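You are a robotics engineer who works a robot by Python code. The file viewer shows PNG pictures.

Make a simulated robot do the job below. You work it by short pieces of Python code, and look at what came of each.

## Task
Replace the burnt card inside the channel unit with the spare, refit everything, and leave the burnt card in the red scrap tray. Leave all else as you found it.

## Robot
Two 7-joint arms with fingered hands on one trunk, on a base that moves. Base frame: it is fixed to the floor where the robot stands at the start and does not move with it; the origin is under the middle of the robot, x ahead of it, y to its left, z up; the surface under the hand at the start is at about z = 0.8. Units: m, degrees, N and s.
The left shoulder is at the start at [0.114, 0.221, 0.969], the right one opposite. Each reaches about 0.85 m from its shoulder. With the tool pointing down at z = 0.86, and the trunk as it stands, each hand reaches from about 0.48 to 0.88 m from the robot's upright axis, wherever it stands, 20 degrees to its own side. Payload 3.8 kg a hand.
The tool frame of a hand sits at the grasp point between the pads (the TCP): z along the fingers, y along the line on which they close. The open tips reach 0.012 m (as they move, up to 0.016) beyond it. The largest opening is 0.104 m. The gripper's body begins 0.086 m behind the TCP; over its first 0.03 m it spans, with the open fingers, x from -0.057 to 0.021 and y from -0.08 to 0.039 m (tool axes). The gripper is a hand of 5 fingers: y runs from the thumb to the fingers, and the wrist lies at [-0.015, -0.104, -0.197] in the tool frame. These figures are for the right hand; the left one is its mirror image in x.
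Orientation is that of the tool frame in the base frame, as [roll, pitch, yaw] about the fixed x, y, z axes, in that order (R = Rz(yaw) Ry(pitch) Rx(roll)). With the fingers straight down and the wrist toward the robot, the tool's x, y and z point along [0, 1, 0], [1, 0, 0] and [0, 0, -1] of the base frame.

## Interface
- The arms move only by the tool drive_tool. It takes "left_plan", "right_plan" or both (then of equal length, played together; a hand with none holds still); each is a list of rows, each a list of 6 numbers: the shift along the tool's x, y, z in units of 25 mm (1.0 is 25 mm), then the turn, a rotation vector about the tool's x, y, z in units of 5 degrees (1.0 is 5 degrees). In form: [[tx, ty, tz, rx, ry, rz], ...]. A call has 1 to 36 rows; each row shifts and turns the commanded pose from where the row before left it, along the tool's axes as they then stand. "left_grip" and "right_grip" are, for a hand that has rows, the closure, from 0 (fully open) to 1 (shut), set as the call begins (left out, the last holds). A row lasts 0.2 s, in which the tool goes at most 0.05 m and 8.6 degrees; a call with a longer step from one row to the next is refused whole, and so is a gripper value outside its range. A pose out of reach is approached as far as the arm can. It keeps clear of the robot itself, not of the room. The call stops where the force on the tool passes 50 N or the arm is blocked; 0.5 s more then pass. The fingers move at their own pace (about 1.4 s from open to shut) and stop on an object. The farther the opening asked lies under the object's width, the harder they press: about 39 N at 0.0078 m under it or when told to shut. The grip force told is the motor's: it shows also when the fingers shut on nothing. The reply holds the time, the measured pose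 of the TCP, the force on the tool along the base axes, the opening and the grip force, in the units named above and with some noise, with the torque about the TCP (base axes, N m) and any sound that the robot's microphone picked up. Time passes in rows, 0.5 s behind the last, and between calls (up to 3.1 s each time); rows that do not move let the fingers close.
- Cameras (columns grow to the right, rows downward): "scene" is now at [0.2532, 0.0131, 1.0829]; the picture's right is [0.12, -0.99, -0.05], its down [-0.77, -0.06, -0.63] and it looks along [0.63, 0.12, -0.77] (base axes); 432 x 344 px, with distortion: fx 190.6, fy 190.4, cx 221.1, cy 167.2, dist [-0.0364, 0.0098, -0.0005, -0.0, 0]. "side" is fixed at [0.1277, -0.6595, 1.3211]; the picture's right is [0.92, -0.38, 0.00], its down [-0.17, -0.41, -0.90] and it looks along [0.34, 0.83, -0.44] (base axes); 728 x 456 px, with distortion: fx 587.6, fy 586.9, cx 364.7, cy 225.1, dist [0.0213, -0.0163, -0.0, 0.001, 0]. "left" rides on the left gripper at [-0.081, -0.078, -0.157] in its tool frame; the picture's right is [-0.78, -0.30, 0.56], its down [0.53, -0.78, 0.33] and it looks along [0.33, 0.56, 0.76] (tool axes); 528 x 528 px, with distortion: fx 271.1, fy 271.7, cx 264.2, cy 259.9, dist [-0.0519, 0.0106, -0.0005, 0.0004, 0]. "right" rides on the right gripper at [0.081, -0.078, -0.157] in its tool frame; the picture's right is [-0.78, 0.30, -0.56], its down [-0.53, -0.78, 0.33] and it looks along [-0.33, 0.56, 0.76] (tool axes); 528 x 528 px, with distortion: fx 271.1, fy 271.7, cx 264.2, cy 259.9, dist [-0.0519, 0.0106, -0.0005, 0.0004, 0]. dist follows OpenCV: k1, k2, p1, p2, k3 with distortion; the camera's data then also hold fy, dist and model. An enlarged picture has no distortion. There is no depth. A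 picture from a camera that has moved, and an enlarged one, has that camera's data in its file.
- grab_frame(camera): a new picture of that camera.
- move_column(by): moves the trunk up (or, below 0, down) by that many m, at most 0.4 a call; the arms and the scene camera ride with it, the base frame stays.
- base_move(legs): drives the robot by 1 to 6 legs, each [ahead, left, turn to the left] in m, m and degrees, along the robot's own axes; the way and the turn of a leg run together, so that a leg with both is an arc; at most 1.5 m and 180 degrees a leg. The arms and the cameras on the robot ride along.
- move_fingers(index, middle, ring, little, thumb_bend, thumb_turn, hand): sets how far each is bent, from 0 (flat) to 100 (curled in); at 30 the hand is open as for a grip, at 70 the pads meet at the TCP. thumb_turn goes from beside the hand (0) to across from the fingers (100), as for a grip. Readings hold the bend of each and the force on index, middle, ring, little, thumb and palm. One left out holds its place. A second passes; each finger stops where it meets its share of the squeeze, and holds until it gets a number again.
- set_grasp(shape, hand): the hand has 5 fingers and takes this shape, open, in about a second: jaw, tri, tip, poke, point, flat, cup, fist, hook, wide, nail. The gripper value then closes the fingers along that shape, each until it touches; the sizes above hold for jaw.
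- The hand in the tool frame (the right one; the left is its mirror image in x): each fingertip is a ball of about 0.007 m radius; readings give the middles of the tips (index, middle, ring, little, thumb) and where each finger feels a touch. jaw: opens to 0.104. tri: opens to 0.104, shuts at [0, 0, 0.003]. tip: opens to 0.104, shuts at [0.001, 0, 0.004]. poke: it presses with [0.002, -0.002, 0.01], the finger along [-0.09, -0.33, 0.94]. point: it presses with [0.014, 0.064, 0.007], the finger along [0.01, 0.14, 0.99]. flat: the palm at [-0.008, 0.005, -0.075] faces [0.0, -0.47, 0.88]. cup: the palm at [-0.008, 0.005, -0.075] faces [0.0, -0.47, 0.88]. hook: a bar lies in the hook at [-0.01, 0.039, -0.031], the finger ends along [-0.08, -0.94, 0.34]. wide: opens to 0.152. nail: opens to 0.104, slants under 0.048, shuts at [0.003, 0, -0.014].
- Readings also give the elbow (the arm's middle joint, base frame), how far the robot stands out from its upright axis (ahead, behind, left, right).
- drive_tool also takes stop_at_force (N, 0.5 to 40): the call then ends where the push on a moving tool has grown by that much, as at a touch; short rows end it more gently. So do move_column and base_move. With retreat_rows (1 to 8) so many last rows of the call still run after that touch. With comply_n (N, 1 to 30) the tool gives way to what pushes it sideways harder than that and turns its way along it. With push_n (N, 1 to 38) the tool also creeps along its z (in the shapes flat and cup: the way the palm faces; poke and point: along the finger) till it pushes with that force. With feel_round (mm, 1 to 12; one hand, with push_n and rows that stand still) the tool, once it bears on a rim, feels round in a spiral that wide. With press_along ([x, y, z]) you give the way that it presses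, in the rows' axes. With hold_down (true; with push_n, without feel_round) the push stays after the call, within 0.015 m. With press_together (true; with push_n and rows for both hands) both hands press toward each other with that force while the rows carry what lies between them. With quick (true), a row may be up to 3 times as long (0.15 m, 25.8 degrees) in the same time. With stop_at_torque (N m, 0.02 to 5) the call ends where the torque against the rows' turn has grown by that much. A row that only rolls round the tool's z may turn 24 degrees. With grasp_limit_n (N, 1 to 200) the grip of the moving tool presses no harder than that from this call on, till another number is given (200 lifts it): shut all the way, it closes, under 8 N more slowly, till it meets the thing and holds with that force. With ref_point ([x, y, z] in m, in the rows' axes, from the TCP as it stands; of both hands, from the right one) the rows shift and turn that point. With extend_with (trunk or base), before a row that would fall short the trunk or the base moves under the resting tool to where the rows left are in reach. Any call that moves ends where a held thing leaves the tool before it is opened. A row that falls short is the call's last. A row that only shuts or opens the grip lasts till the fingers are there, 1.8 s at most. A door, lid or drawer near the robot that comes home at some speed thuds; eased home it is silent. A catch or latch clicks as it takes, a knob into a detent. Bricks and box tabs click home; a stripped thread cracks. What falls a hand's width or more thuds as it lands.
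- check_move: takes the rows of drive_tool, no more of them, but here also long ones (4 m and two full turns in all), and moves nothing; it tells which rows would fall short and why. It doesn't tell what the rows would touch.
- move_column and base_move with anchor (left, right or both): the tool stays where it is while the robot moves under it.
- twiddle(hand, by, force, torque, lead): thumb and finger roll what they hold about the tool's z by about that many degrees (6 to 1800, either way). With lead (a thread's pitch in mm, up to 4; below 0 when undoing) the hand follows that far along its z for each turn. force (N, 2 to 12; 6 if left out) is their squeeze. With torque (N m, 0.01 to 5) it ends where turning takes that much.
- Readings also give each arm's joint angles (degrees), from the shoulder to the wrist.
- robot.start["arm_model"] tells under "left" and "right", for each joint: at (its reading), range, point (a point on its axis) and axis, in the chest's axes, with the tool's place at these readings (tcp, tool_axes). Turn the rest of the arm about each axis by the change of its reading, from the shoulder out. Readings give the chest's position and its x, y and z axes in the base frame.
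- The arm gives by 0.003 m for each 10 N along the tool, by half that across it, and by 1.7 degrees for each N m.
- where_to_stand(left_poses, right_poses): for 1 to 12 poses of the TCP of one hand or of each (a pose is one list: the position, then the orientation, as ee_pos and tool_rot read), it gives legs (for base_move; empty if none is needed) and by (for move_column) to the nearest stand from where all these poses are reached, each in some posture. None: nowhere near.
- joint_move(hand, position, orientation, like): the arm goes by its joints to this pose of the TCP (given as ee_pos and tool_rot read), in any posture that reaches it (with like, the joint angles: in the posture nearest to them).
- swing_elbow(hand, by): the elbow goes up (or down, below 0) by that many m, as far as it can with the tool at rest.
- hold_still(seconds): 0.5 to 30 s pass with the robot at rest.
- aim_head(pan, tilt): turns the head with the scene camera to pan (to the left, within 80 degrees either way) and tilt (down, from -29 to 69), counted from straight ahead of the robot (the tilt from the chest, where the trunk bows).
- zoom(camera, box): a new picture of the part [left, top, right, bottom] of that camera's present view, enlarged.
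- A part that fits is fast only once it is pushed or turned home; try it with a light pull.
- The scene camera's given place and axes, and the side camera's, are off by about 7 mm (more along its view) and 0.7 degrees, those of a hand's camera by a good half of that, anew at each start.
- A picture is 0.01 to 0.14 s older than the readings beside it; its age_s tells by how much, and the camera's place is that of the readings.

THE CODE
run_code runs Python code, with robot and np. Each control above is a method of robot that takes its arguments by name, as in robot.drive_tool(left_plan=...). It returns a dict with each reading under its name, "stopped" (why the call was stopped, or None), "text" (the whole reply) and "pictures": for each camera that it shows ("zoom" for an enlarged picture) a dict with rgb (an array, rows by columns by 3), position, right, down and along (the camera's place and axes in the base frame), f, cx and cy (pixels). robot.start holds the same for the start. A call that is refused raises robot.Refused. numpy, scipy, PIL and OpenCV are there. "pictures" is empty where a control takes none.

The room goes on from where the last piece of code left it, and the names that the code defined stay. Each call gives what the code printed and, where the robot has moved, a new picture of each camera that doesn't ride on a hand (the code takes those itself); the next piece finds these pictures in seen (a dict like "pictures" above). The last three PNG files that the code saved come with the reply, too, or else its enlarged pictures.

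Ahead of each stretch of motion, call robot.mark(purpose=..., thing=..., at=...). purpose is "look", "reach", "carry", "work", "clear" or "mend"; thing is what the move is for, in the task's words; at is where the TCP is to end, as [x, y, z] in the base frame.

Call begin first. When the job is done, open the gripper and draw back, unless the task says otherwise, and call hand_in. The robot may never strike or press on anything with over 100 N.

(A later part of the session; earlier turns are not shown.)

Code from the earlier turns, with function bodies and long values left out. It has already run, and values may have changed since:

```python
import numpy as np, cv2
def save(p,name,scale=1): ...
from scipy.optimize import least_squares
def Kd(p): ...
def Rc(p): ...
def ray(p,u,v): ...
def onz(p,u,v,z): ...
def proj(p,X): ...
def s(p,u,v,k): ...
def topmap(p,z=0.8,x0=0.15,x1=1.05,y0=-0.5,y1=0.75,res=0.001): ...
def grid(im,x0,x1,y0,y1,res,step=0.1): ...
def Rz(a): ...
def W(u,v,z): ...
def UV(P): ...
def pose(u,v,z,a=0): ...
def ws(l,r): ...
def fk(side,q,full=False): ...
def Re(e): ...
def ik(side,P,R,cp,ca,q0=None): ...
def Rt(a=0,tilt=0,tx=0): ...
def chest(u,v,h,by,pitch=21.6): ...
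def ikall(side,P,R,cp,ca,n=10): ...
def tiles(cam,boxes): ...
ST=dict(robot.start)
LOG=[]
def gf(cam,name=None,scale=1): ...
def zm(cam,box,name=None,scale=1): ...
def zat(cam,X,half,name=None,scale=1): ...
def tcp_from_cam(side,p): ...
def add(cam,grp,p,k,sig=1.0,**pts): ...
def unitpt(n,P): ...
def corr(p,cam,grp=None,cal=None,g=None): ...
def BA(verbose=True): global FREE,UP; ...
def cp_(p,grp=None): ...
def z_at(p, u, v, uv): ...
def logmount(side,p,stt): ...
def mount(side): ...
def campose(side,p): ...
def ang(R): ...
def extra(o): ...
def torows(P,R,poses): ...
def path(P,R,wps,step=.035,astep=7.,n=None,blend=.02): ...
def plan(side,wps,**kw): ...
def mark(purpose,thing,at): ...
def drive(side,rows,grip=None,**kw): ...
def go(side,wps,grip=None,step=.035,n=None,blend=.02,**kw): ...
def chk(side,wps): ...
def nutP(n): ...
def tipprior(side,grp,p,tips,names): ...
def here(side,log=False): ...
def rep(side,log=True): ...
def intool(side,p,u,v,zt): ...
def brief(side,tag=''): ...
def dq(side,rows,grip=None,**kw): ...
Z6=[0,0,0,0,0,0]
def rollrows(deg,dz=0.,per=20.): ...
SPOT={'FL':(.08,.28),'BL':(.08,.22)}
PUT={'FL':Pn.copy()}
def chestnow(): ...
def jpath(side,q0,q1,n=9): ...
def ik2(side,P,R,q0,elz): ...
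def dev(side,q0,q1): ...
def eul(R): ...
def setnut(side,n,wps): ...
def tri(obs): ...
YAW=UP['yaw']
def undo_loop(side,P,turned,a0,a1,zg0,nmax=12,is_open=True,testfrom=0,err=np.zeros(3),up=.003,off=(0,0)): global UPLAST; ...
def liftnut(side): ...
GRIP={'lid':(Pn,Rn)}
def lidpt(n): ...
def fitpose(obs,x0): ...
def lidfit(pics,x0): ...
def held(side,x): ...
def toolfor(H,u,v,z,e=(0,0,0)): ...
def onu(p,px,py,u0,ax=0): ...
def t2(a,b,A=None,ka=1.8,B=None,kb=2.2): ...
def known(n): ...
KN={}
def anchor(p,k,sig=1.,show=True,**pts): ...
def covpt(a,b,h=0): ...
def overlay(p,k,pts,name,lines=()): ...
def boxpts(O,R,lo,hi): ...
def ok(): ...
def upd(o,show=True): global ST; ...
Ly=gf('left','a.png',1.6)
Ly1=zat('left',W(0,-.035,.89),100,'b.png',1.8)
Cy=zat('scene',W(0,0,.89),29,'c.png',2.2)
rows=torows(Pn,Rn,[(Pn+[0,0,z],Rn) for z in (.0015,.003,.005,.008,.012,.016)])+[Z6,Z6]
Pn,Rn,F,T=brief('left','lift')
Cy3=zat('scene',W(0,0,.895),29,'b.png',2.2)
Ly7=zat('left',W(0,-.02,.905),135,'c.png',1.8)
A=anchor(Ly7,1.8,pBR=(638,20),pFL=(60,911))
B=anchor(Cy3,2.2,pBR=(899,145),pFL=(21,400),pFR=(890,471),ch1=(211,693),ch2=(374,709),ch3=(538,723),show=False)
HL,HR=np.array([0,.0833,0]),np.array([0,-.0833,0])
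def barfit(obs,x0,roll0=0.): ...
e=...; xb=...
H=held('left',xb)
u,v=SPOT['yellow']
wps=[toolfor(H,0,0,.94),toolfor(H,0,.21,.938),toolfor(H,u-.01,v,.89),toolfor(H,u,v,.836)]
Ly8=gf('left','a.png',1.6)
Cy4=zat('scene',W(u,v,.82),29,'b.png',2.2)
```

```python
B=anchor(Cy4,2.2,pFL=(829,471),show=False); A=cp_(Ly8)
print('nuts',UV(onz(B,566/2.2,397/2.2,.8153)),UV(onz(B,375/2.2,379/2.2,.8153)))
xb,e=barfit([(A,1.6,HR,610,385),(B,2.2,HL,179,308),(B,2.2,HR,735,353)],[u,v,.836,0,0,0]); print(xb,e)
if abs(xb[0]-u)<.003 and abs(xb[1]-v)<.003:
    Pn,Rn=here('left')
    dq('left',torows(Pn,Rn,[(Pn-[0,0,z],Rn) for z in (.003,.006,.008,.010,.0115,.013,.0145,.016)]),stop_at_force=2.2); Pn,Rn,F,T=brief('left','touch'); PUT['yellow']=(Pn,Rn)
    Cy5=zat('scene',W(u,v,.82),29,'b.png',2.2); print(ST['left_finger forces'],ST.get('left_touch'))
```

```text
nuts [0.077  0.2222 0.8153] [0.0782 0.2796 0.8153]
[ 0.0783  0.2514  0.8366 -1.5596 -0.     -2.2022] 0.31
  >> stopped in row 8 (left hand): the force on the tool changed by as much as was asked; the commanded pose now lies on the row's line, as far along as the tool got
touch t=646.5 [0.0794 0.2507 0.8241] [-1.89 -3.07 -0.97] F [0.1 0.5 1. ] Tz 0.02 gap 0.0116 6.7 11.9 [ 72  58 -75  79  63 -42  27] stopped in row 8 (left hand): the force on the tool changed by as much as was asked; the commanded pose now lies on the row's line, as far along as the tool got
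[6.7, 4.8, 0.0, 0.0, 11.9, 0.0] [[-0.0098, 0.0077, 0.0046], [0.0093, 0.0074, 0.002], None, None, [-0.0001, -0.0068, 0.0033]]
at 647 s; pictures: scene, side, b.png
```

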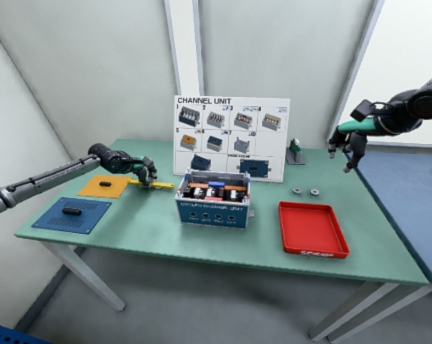

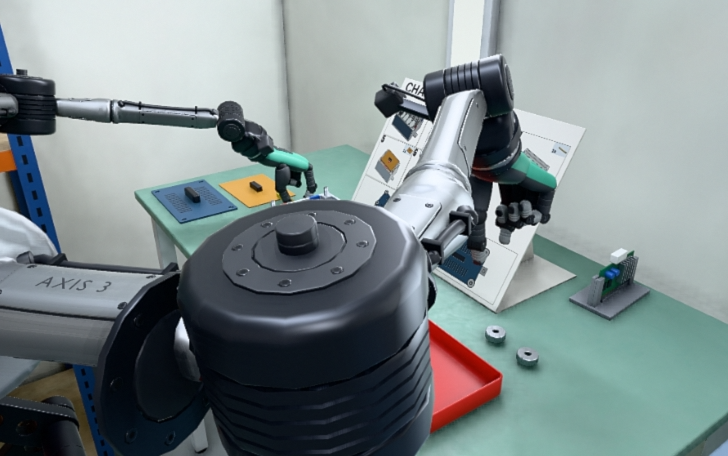

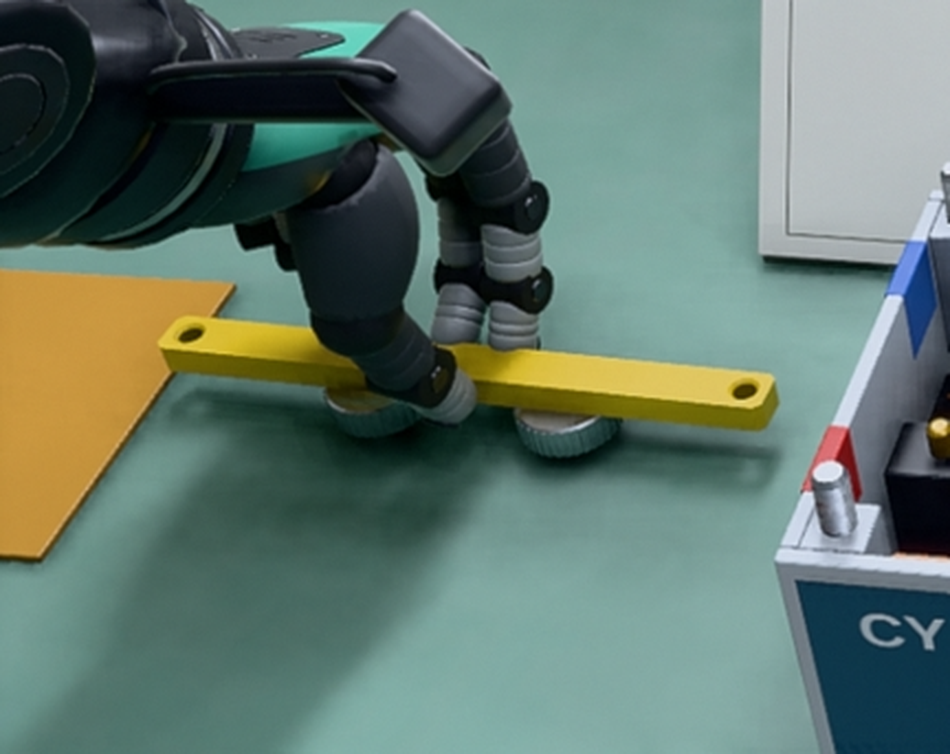

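```python
mark('clear','yellow bar',W(.078,.25,.89))
Pn,Rn=here('left')
drive('left',[Z6]+torows(Pn,Rn,path(Pn,Rn,[(Pn+[0,0,.06],Rn)],n=4)),grip=0.74); ok()
Cy6=zat('scene',W(u,v,.82),29)
mark('reach','red bus bar',W(-.032,0,.887))
o=upd(robot.set_grasp(shape='tip',hand='left'),False); extra(o)
RB=Rt(-90)@Re([-1,0,0])
wps=[(W(.05,.22,.965),Rt(-25)),(W(-.03,.02,.975),RB),(W(-.032,0,.92),RB)]
chk('left',wps+[(W(-.032,0,.887),RB)])
go('left',wps,grip=0.455,blend=.03); ok()
print(ST['left_fingertips'])
Lr=gf('left','a.png',1.6); Lr1=zat('left',W(-.02,0,.885),110,'b.png',1.8); save(Cy6,'c.png',2)
```

```text
>> left joints allow a turn about the tool's z of: [70.0, -110.0]
left t=648.9 at [0.0774 0.2512 0.8846] read- [ 0.5 -0.1 -0. ] fk- [-0.4 -2.4  0.9] att [-1.89 -3.05 -0.96] F [ 0.2 -0.   0.5] T [-0.   -0.01  0.01] gap 0.0271 0.1 [0.0, 0.0, 0.1, 0.0, 0.0, 0.0] q [ 76  60 -72  83  65 -50  26] stop None
every row is in reach
left fingertips at the last pose, as now bent (base frame): [[0.375, 0.081, 0.886], [0.372, 0.143, 0.932], [0.387, 0.15, 0.944], [0.397, 0.154, 0.95], [0.353, 0.195, 0.885]]
  >> left joints allow a turn about the tool's z of: [120.0, -210.0]
left t=653.6 at [-0.03   -0.0017  0.9199] read- [-0.2  0.   0.3] fk- [ 0.1 -0.7  1.3] att [ -0.14  -1.5  -89.95] F [ 0.7  0.1 -0.5] T [ 0.01 -0.    0.02] gap 0.0563 0.1 [0.1, 0.0, 0.1, 0.1, 0.0, 0.0] q [ 78  41 -67  85 104 -74 -53] stop None
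[[0.0004, 0.0353, 0.0041], [0.009, -0.0042, -0.0471], [0.0241, -0.0069, -0.0558], [0.0359, -0.0077, -0.062], [0.0003, -0.0365, 0.0027]]
at 654 s; pictures: scene, side, a.png, b.png, c.png
```

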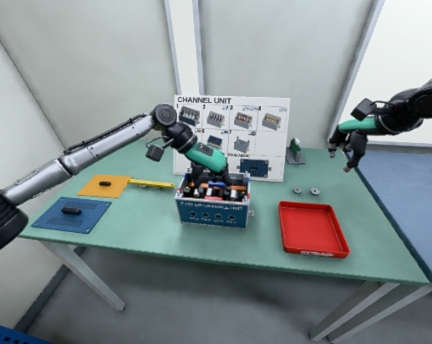

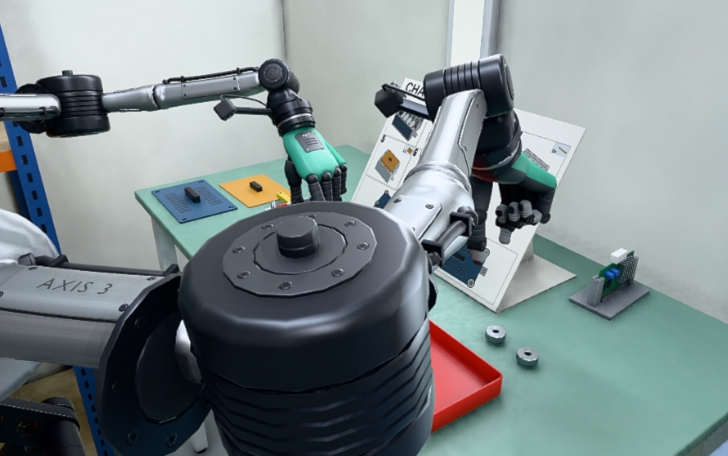

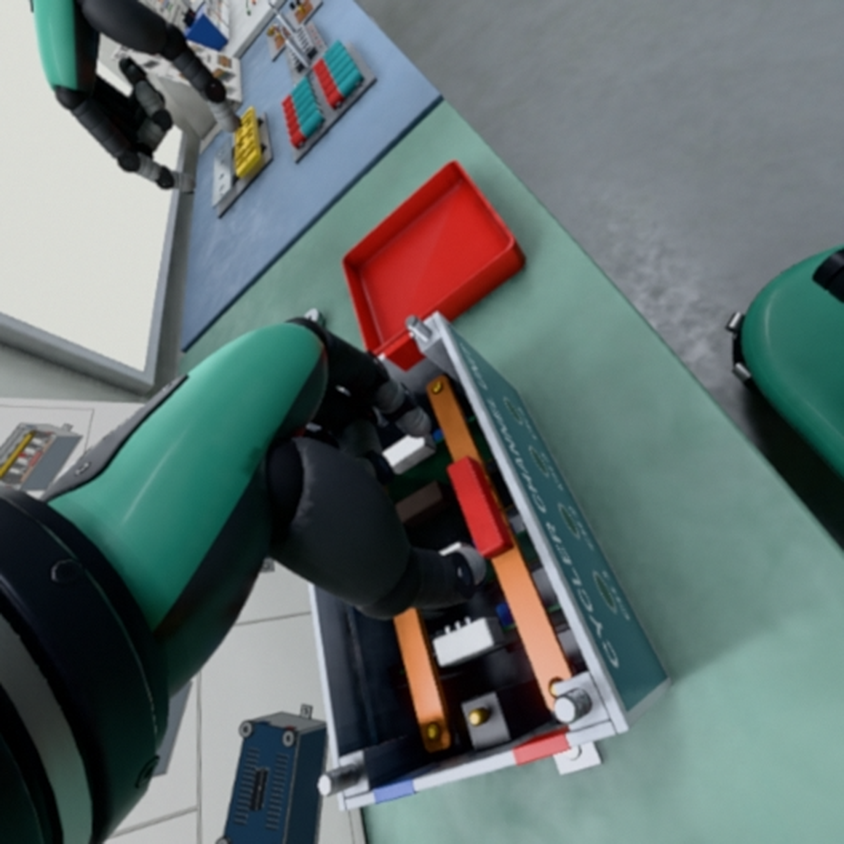

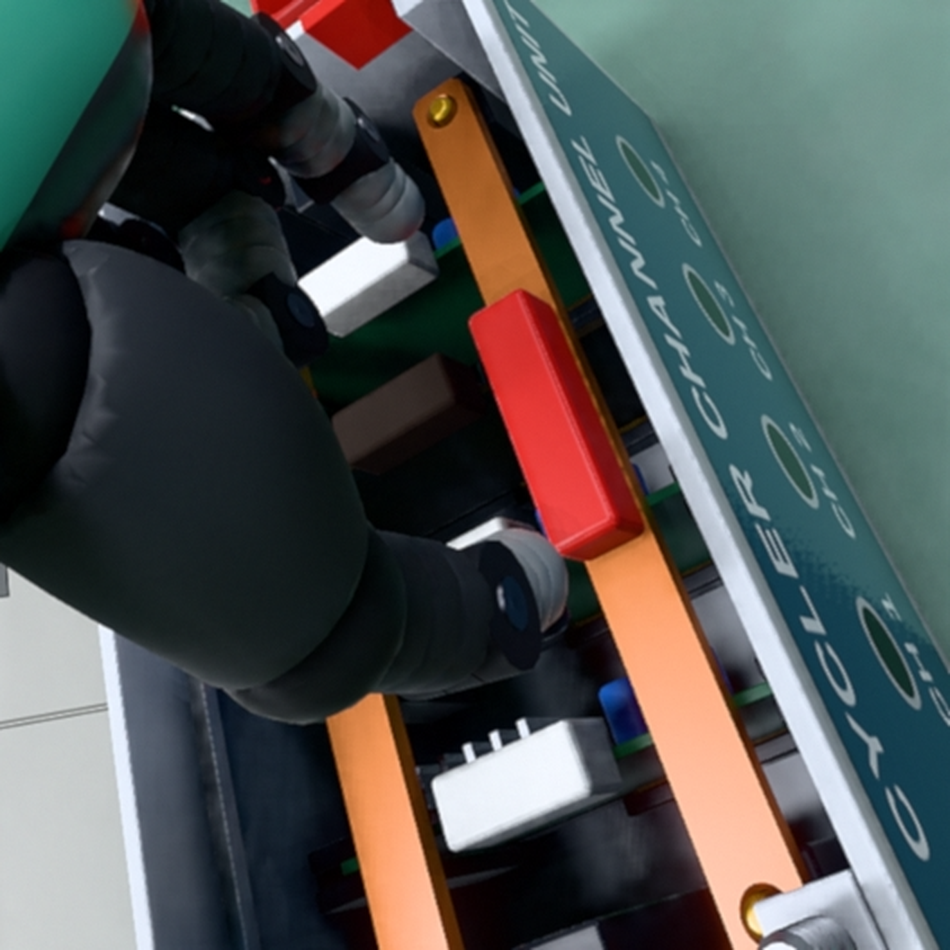

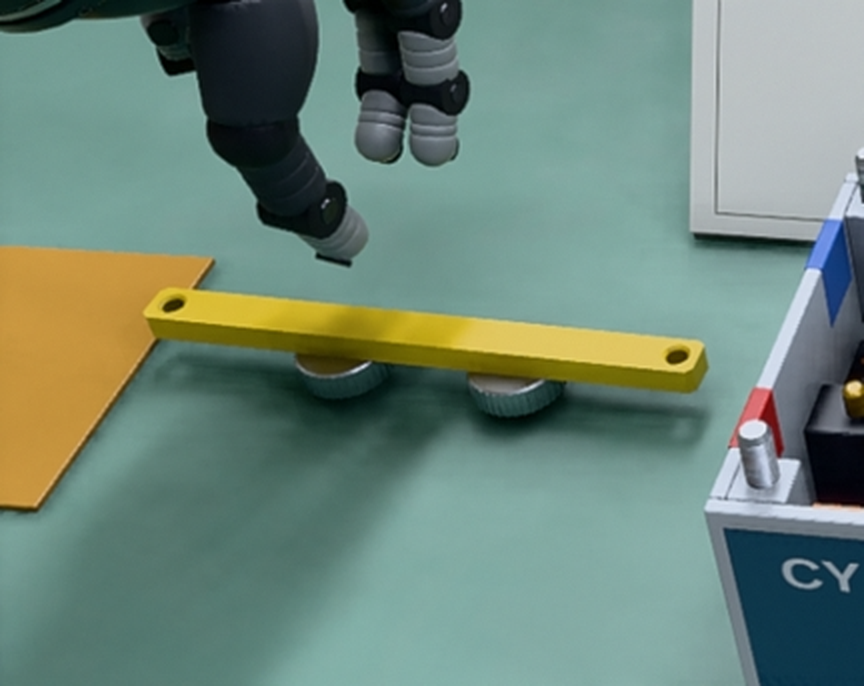

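```python
def like(p,A):
    q=dict(p); q.update({k:A[k] for k in('position','right','down','along')}); return q
A=anchor(Lr,1.6,sig=.6,pFR=(412,321),pFL=(565,709),pBL=(324,785)); A1=like(Lr1,A)
Y=anchor(Ly,1.6,sig=.6,show=False,pBR=(562,293),pFR=(711,497),pFL=(311,680)); Y1=like(Ly1,Y); Y7=anchor(Ly7,1.8,show=False,pBR=(638,20),pFL=(60,911))
for n,a,b in (('sleeve R far top',(470,321),(502,629)),('sleeve R near top',(520,291),(533,700)),('sleeve L far top',(556,548),(247,753)),('sleeve L near top',(611,519),(273,828)),('sleeve L near base',(643,533),(307,838)),('pin rR',(441,105),(910,499)),('tab4 near left top',(405,259),(617,502)),('copper R far corner',(414,103),(919,447))):
    print(n,*t2(a,b,A1,1.8,Y1,1.8))
print('tab4',t2((405,259),(690,476),A1,1.8,Y7,1.8),'tab3',t2((455,400),(532,543),A1,1.8,Y7,1.8))
print('tab1 top',[UV(onz(A1,a[0]/1.8,a[1]/1.8,.885)) for a in((432,781),(452,851),(589,793),(565,720))])
print('copper edges',[UV(onz(A1,a[0]/1.8,a[1]/1.8,.875)) for a in((640,700),(712,700),(460,240),(520,240))])
print('pins',UV(onz(A,476/1.6,718/1.6,.8935)),UV(onz(A,431/1.6,734/1.6,.878)))
Pn,Rn=here('left'); print(UV(Pn),UV(campose('left',Lr)[0]),(np.array(A['position'])-cp_(Lr)['position'])*1e3)
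```

```text
anchor before [-0.4 -0.9 -0.6 -2.8  2.2 -3.5] after [-0.6 -0.2 -0.3  0.4  0.9 -0.4] [ 0.3 -0.4 -0.5] [-0.11  0.06 -0.02]
sleeve R far top [-0.0255 -0.024   0.8892] [0.3, 0.3]
sleeve R near top [-0.0373 -0.024   0.8891] [0.1, 0.1]
sleeve L far top [-0.0262  0.0242  0.8906] [0.3, 0.3]
sleeve L near top [-0.0381  0.0239  0.8903] [0.2, 0.2]
sleeve L near base [-0.0384  0.0249  0.8781] [0.5, 0.5]
pin rR [-0.0321 -0.0832  0.8791] [0.5, 0.5]
tab4 near left top [-0.0144 -0.048   0.885 ] [0.5, 0.5]
copper R far corner [-0.0263 -0.0881  0.8796] [0.3, 0.3]
tab4 (array([-0.0147, -0.0486,  0.8839]), [1.3, 1.3]) tab3 (array([-0.0137, -0.013 ,  0.8847]), [0.5, 0.5])
tab1 top [array([0.014 , 0.0491, 0.885 ]), array([0.0137, 0.0604, 0.885 ]), array([-0.0146,  0.0602,  0.885 ]), array([-0.0147,  0.0489,  0.885 ])]
copper edges [array([-0.0247,  0.049 ,  0.875 ]), array([-0.0368,  0.0534,  0.875 ]), array([-0.0235, -0.0509,  0.875 ]), array([-0.0366, -0.0426,  0.875 ])]
pins [-0.001   0.0835  0.8935] [0.0333 0.0839 0.878 ]
[-0.03   -0.0017  0.9199] [-0.0299 -0.0017  0.9196] [ 0.2554 -0.4209 -0.526 ]
at 654 s; pictures: none, as the robot has not moved
```

```python
KN.update(bL=(.032,.0833,.879),bR=(.032,-.0833,.879),rL=(-.032,.0833,.879),rR=(-.032,-.0833,.879))
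GR=W(-.0323,-.0005,.8872)
go('left',[(GR+[0,0,.011],RB)],n=4); ok()
go('left',[(GR,RB)],n=6,stop_at_force=2.5); print(ST.get('left_touch'))
Lr2=zat('left',W(-.032,0,.885),75,'a.png',1.5)
```

```text
>> left joints allow a turn about the tool's z of: [120.0, -210.0]
left t=654.6 at [-0.0325 -0.0008  0.8987] read- [0.4 0.4 0.4] fk- [ 0.4 -0.5  0.2] att [  0.23  -0.94 -90.  ] F [-0.6  0.7 -0.2] T [0.04 0.   0.02] gap 0.0563 0.1 [0.0, 0.0, 0.0, 0.1, 0.0, 0.0] q [ 77  41 -69  85 104 -71 -54] stop None
  >> left_touch: [-, -, -, -, [-0.0044, -0.041, 0.0124]] | left joints allow a turn about the tool's z of: [120.0, -210.0]
left t=656.1 at [-0.0324 -0.0005  0.8883] read- [-0.   0.4  0.7] fk- [-0.  -0.1 -0. ] att [  0.21  -0.87 -90.02] F [ 0.4 -1.1  0.6] T [ 0.01 -0.04  0.  ] gap 0.0563 0.0 [0.0, 0.1, 0.1, 0.0, 0.6, 0.0] q [ 76  41 -69  85 103 -70 -55] stop None
[None, None, None, None, [-0.0044, -0.041, 0.0124]]
at 656 s; pictures: scene, side, a.png
```

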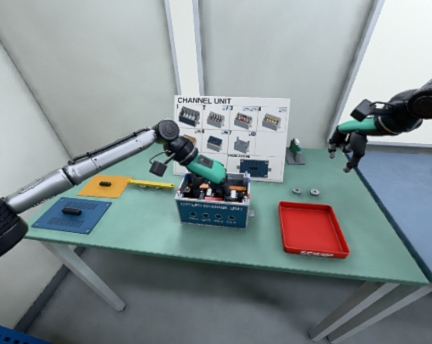

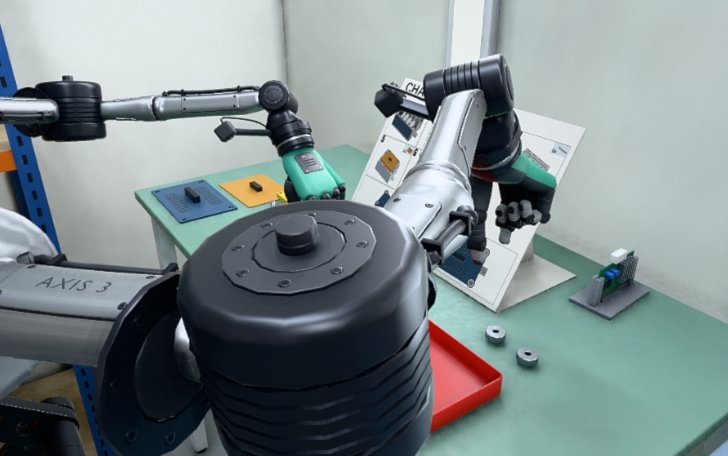

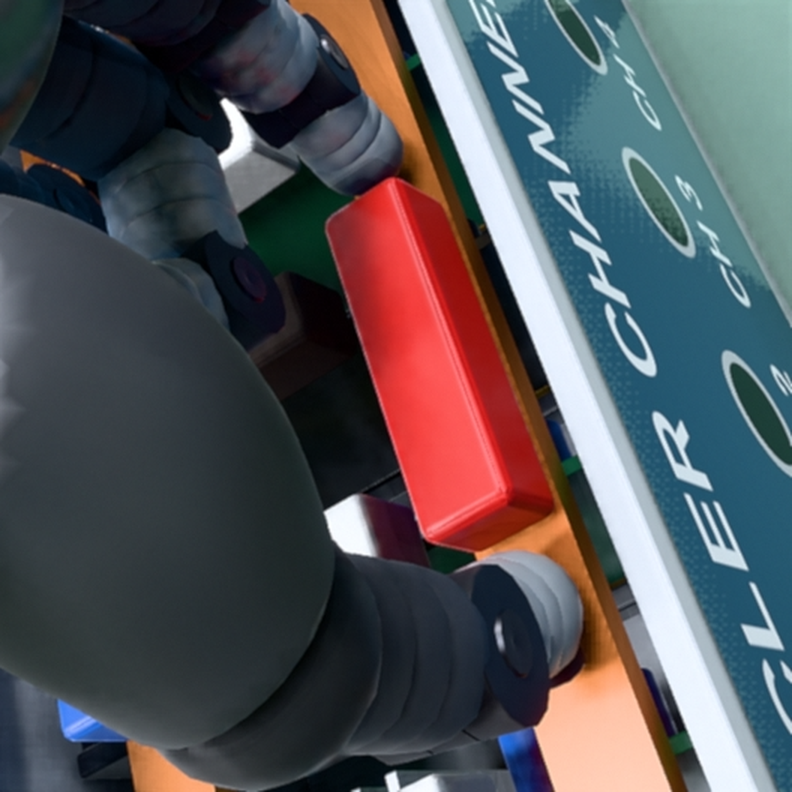

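```python
dq('left',[Z6,Z6,Z6],grip=1.0,grasp_limit_n=14); Pn,Rn,F,T=brief('left','grip'); print(ST['left_fingertips'][0],ST['left_fingertips'][4],ST.get('left_touch')); GRIP['red']=(Pn,Rn)
Lr3=zat('left',W(-.032,0,.885),75,'a.png',1.5)
mark('work','red bus bar',Pn+[0,0,.016])
rows=torows(Pn,Rn,[(Pn+[0,0,z],Rn) for z in (.0015,.003,.005,.008,.012,.016)])+[Z6,Z6]
dq('left',rows,stop_at_force=12); Pn,Rn,F,T=brief('left','lift'); print(ST['left_fingertips'][0],ST['left_fingertips'][4],ST.get('left_touch'))
Lr4=zat('left',Pn,75,'b.png',1.5); Lr5=gf('left'); Cr=zat('scene',W(0,0,.895),29,'c.png',2.2)
```

```text
grip t=657.9 [-0.0325 -0.0005  0.8884] [  0.2   -0.79 -90.01] F [-0.  -0.2  0.8] Tz -0.05 gap 0.0437 12.8 14.1 [ 76  41 -69  85 103 -70 -55] 
[0.0003, 0.0295, 0.0037] [-0.0001, -0.0303, 0.0029] [[-0.0006, 0.0258, 0.0036], None, None, None, [0.0, -0.0254, 0.0042]]
lift t=659.6 [-0.0321  0.0011  0.9041] [  0.13  -0.89 -89.95] F [-0.2 -0.7 -0.3] Tz -0.01 gap 0.0436 12.7 13.0 [ 78  41 -68  85 104 -72 -54] 
[0.0003, 0.0295, 0.0037] [-0.0001, -0.0303, 0.0029] [[0.0005, 0.025, 0.0039], None, None, None, [0.0, -0.0248, 0.0023]]
at 660 s; pictures: scene, side, a.png, b.png, c.png
```

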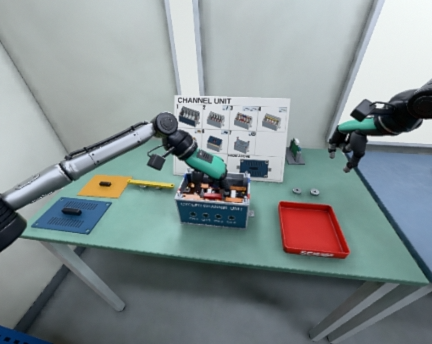

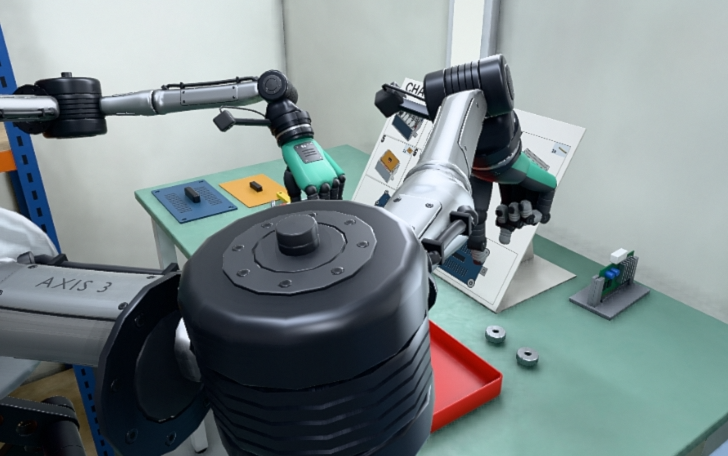

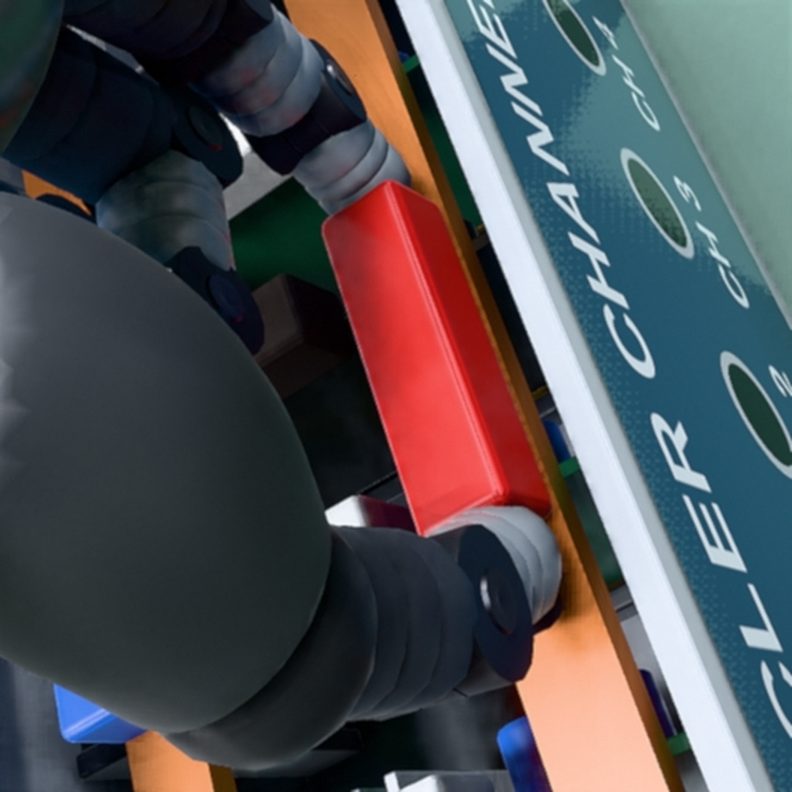

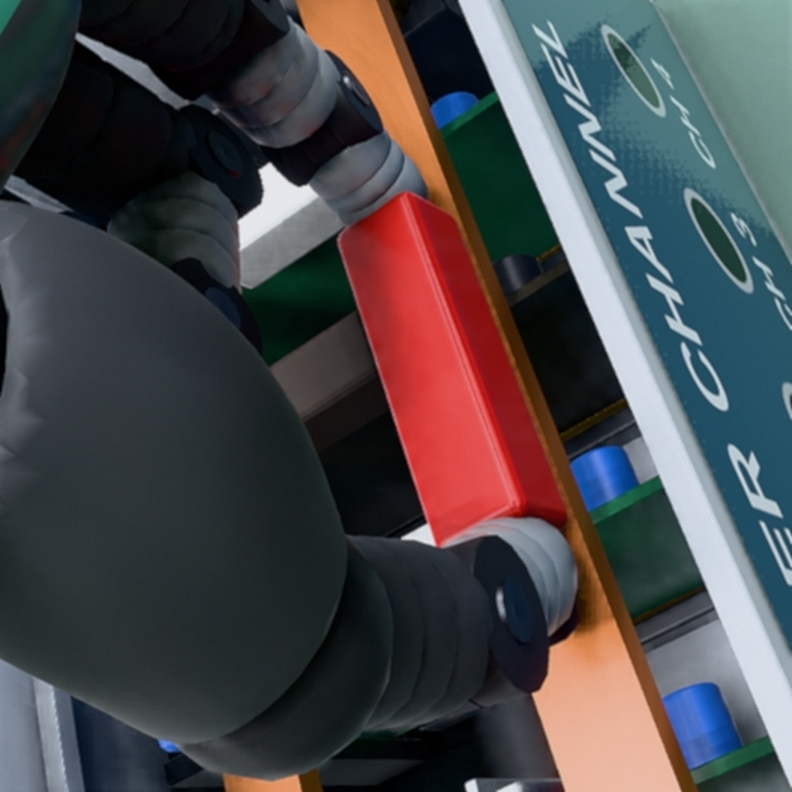

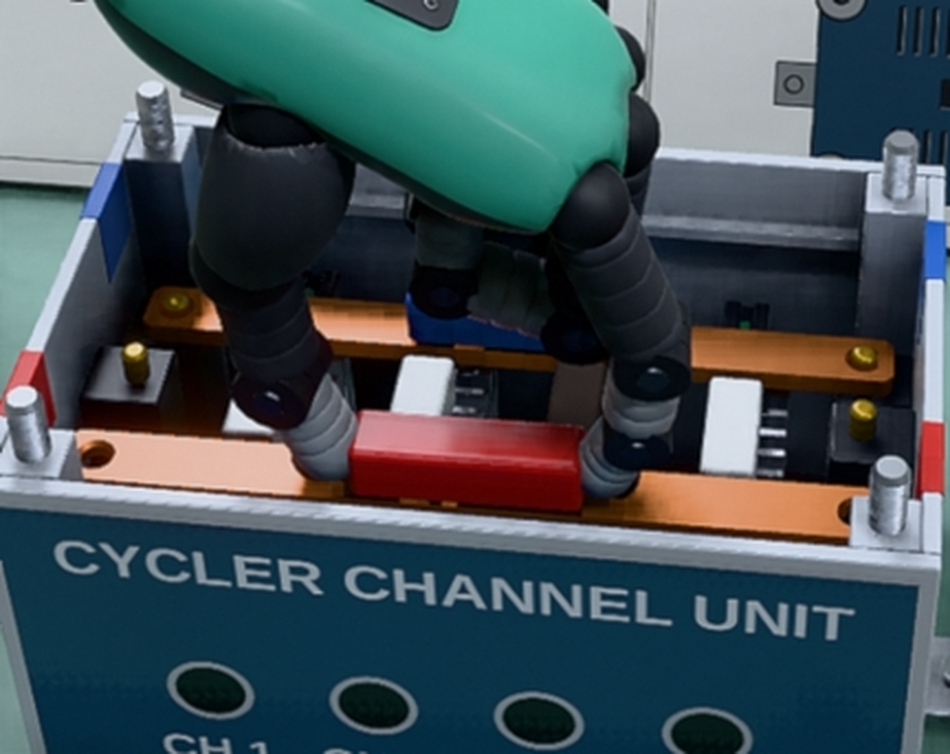

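```python
def lower(side,zs,f=2.5):
    Pn,Rn=here(side); dq(side,torows(Pn,Rn,[(Pn-[0,0,z],Rn) for z in zs]),stop_at_force=f); return brief(side,'touch')
DOWN=(.004,.007,.009,.0105,.012,.0135,.015,.0165)
SPOT['red']=(-.10,.24); SPOT['blue']=(-.035,.24); u,v=SPOT['red']
wps=[(W(-.032,0,.952),RB),(W(-.032,.20,.95),RB),(W(u+.01,v,.90),RB),(W(u,v,.826),RB)]
chk('left',wps)
mark('carry','red bus bar',W(u,v,.815))
go('left',wps,blend=.018,step=.026); ok()
Pn,Rn,F,T=lower('left',DOWN); PUT['red']=(Pn,Rn)
Lr6=zat('left',Pn,110,'a.png',1.5); Cr2=zat('scene',Pn,29,'c.png',2.2)
```

```text
every row is in reach
left fingertips at the last pose, as now bent (base frame): [[0.251, 0.329, 0.822], [0.253, 0.362, 0.885], [0.268, 0.369, 0.891], [0.28, 0.371, 0.896], [0.239, 0.387, 0.822]]
  >> left_touch: [[-0.0002, 0.0252, 0.0041], -, -, -, [-0.0001, -0.0244, 0.0032]] | left joints allow a turn about the tool's z of: [110.0, -220.0]
left t=663.6 at [-0.1002  0.2383  0.8259] read- [-0.   0.9 -0.1] fk- [ 0.5 -0.3  0.6] att [ -0.27  -1.11 -89.97] F [-0.6  1.1 -0.9] T [-0.02  0.    0.02] gap 0.0437 13.9 [12.8, 0.0, 0.0, 0.0, 13.0, 0.0] q [ 63  70 -66  84 118 -75 -86] stop None
  >> stopped in row 5 (left hand): the force on the tool changed by as much as was asked; the commanded pose now lies on the row's line, as far along as the tool got
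touch t=665.1 [-0.1006  0.2392  0.8171] [ -0.28  -0.93 -89.96] F [ 0.9 -0.2 -1.1] Tz 0.00 gap 0.0437 12.7 13.2 [ 62  70 -66  84 118 -74 -87] stopped in row 5 (left hand): the force on the tool changed by as much as was asked; the commanded pose now lies on the row's line, as far along as the tool got
at 665 s; pictures: scene, side, a.png, c.png
```

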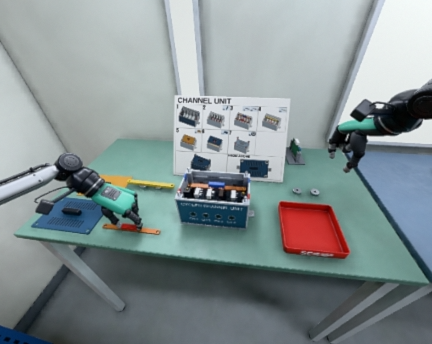

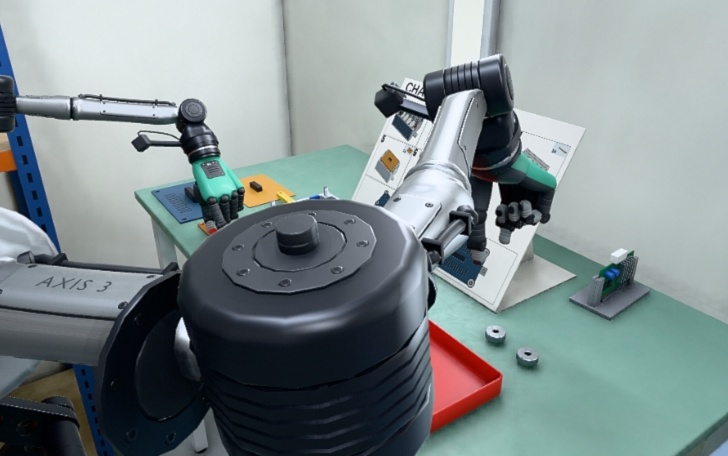

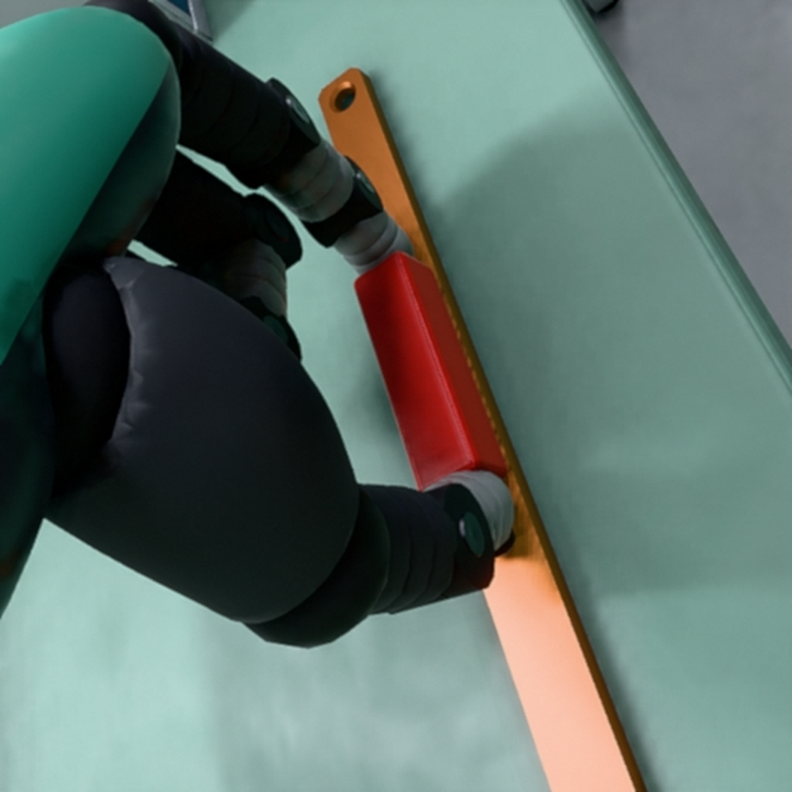

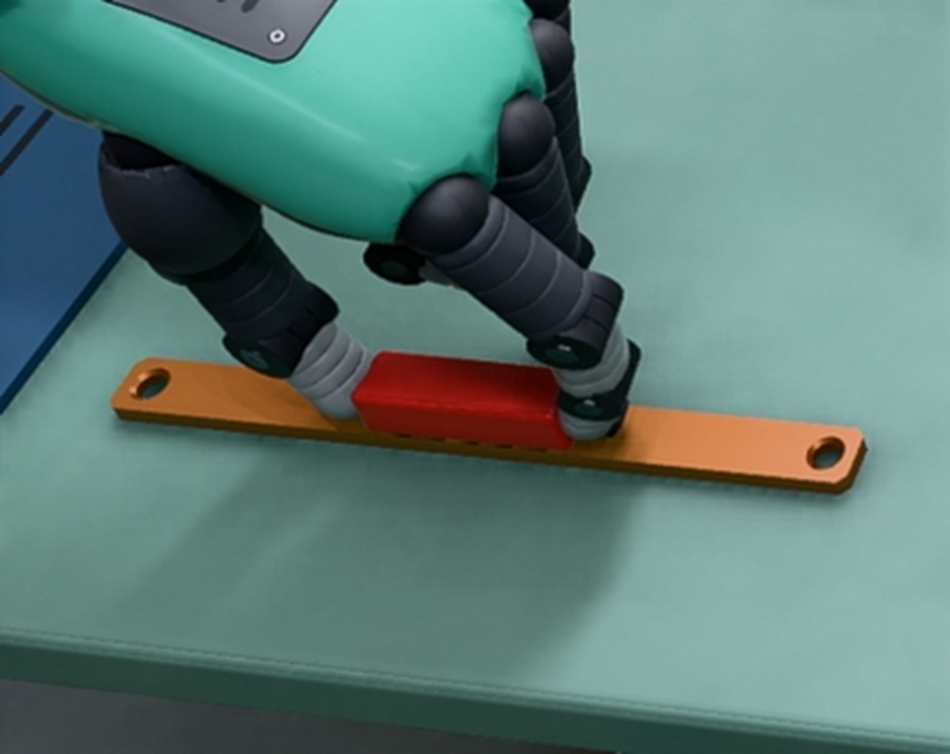

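```python
xb,e=barfit([(cp_(Lr6),1.5,HR,342,95),(cp_(Cr2),2.2,HL,150,383),(cp_(Cr2),2.2,HR,826,453)],[u,v,.805,0,0,0]); print(xb,e)
mark('clear','red bus bar',W(u,v,.88))
Pn,Rn=here('left'); GB=W(.0323,-.0005,.8872)
rows=[[0,0,.04,0,0,0],Z6,Z6]
Pn=Pn+Rn@[0,0,.001]
rows+=torows(Pn,Rn,path(Pn,Rn,[(Pn+[0,0,.06],Rn),(W(-.06,.20,.955),RB),(W(.032,.02,.965),RB),(GB+[0,0,.04],RB),(GB+[0,0,.016],RB)],blend=.02))
mark('reach','blue bus bar',GB)
drive('left',rows,grip=0.455); ok()
Lb2=zat('left',W(.032,0,.885),75,'a.png',1.5); Cr3=zat('scene',W(0,0,.895),29,'c.png',2.2); Cr4=zat('scene',W(u,v,.805),29)
```

```text
[-0.1002  0.2393  0.8075 -0.2332 -0.      0.001 ] 0.14
  >> left joints allow a turn about the tool's z of: [30.0, -200.0]
left t=669.8 at [ 0.0326 -0.0005  0.9042] read- [ 0.5 -0.2  1.2] fk- [-0.1  0.1  0.6] att [ -0.1   -1.   -89.95] F [ 0.1 -0.5  0.6] T [-0.01 -0.01  0.  ] gap 0.0574 0.1 [0.0, 0.0, 0.1, 0.0, 0.0, 0.0] q [ 82  29 -68  62 105 -77 -64] stop None
at 670 s; pictures: scene, side, a.png, c.png
```

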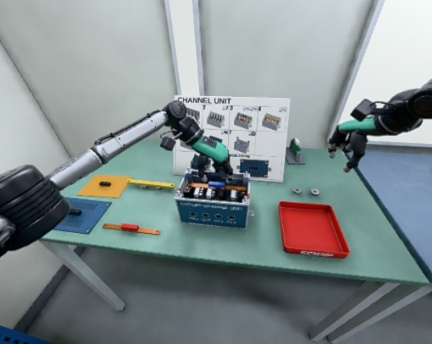

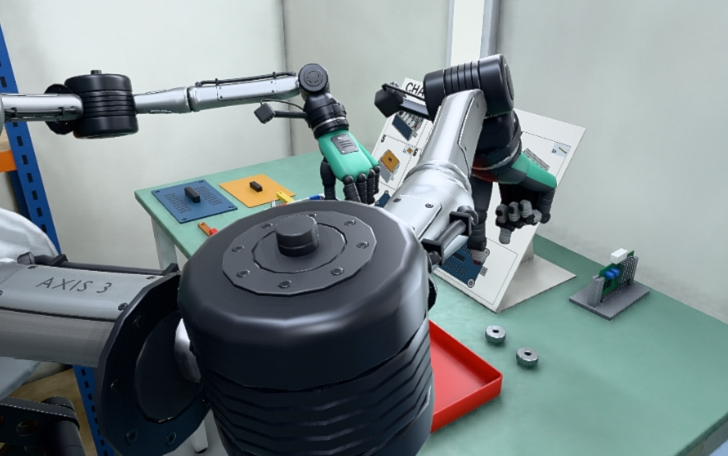

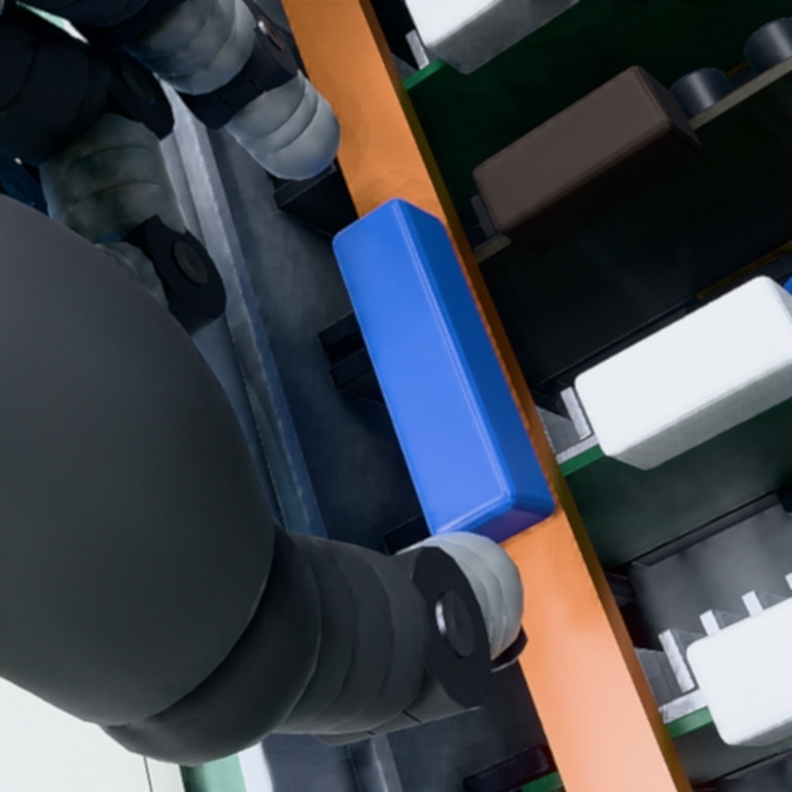

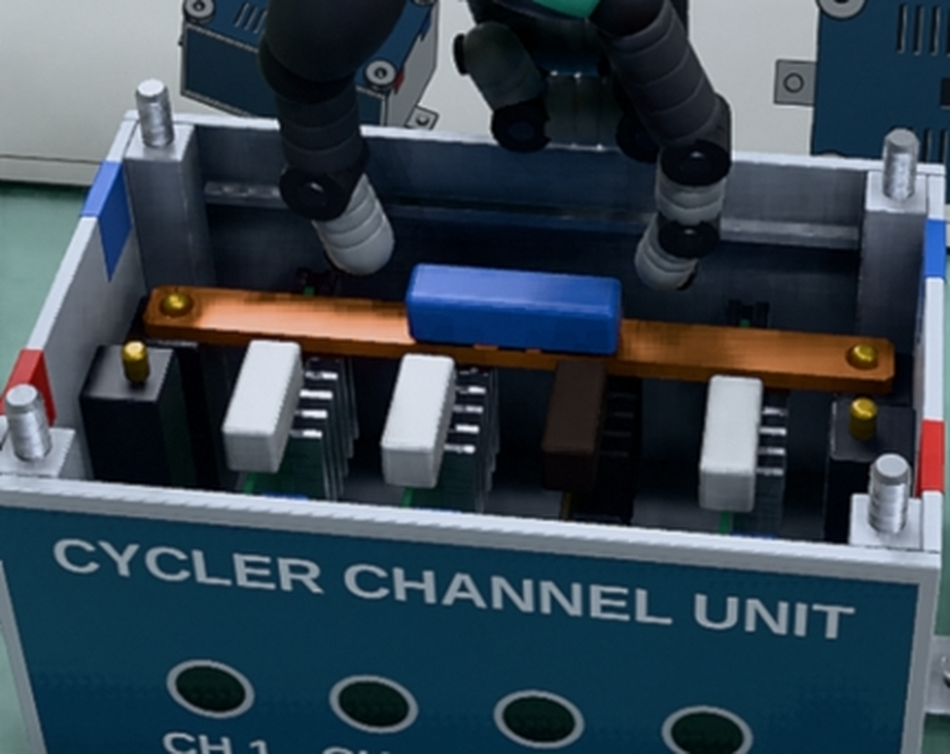

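```python
go('left',[(GB+[0,0,.0005],RB)],n=7,stop_at_force=3); print(ST.get('left_touch'))
Pn,Rn=here('left')
if Pn[2]<.8893:
    dq('left',[Z6,Z6,Z6],grip=1.0,grasp_limit_n=14); Pn,Rn,F,T=brief('left','grip'); print(ST['left_fingertips'][0],ST['left_fingertips'][4],ST.get('left_touch')); GRIP['blue']=(Pn,Rn)
    mark('work','blue bus bar',Pn+[0,0,.016])
    rows=torows(Pn,Rn,[(Pn+[0,0,z],Rn) for z in (.0015,.003,.005,.008,.012,.016)])+[Z6,Z6]
    dq('left',rows,stop_at_force=12); Pn,Rn,F,T=brief('left','lift')
Lr4=zat('left',Pn,75,'b.png',1.5); Cr=zat('scene',W(0,0,.895),29,'c.png',2.2)
```

```text
>> left_touch: [-, -, -, -, [-0.004, -0.0409, 0.0113]] | left joints allow a turn about the tool's z of: [30.0, -200.0]
left t=671.7 at [ 0.0318 -0.0012  0.888 ] read- [ 0.5 -0.4 -0.1] fk- [0.6 0.6 0.5] att [ -0.12  -0.85 -89.97] F [0.  0.1 1.8] T [0.1  0.01 0.02] gap 0.0574 0.1 [0.0, 0.0, 0.1, 0.0, 1.8, 0.0] q [ 80  29 -68  61 104 -76 -65] stop None
[None, None, None, None, [-0.004, -0.0409, 0.0113]]
grip t=673.2 [ 0.0315 -0.0017  0.8878] [ -0.13  -0.74 -89.95] F [-0.1 -1.1  2.6] Tz 0.03 gap 0.0428 13.7 15.2 [ 80  29 -68  61 104 -76 -65] 
[0.0007, 0.0286, 0.0041] [0.0006, -0.0308, 0.0026] [[0.0007, 0.0243, 0.004], None, None, None, [0.0001, -0.0281, 0.0053]]
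lift t=675.0 [ 0.0315 -0.0011  0.9027] [ -0.08  -1.07 -89.96] F [-0.3  0.3 -1. ] Tz -0.01 gap 0.0427 13.4 13.5 [ 81  29 -68  62 104 -77 -64]
at 675 s; pictures: scene, side, b.png, c.png
```

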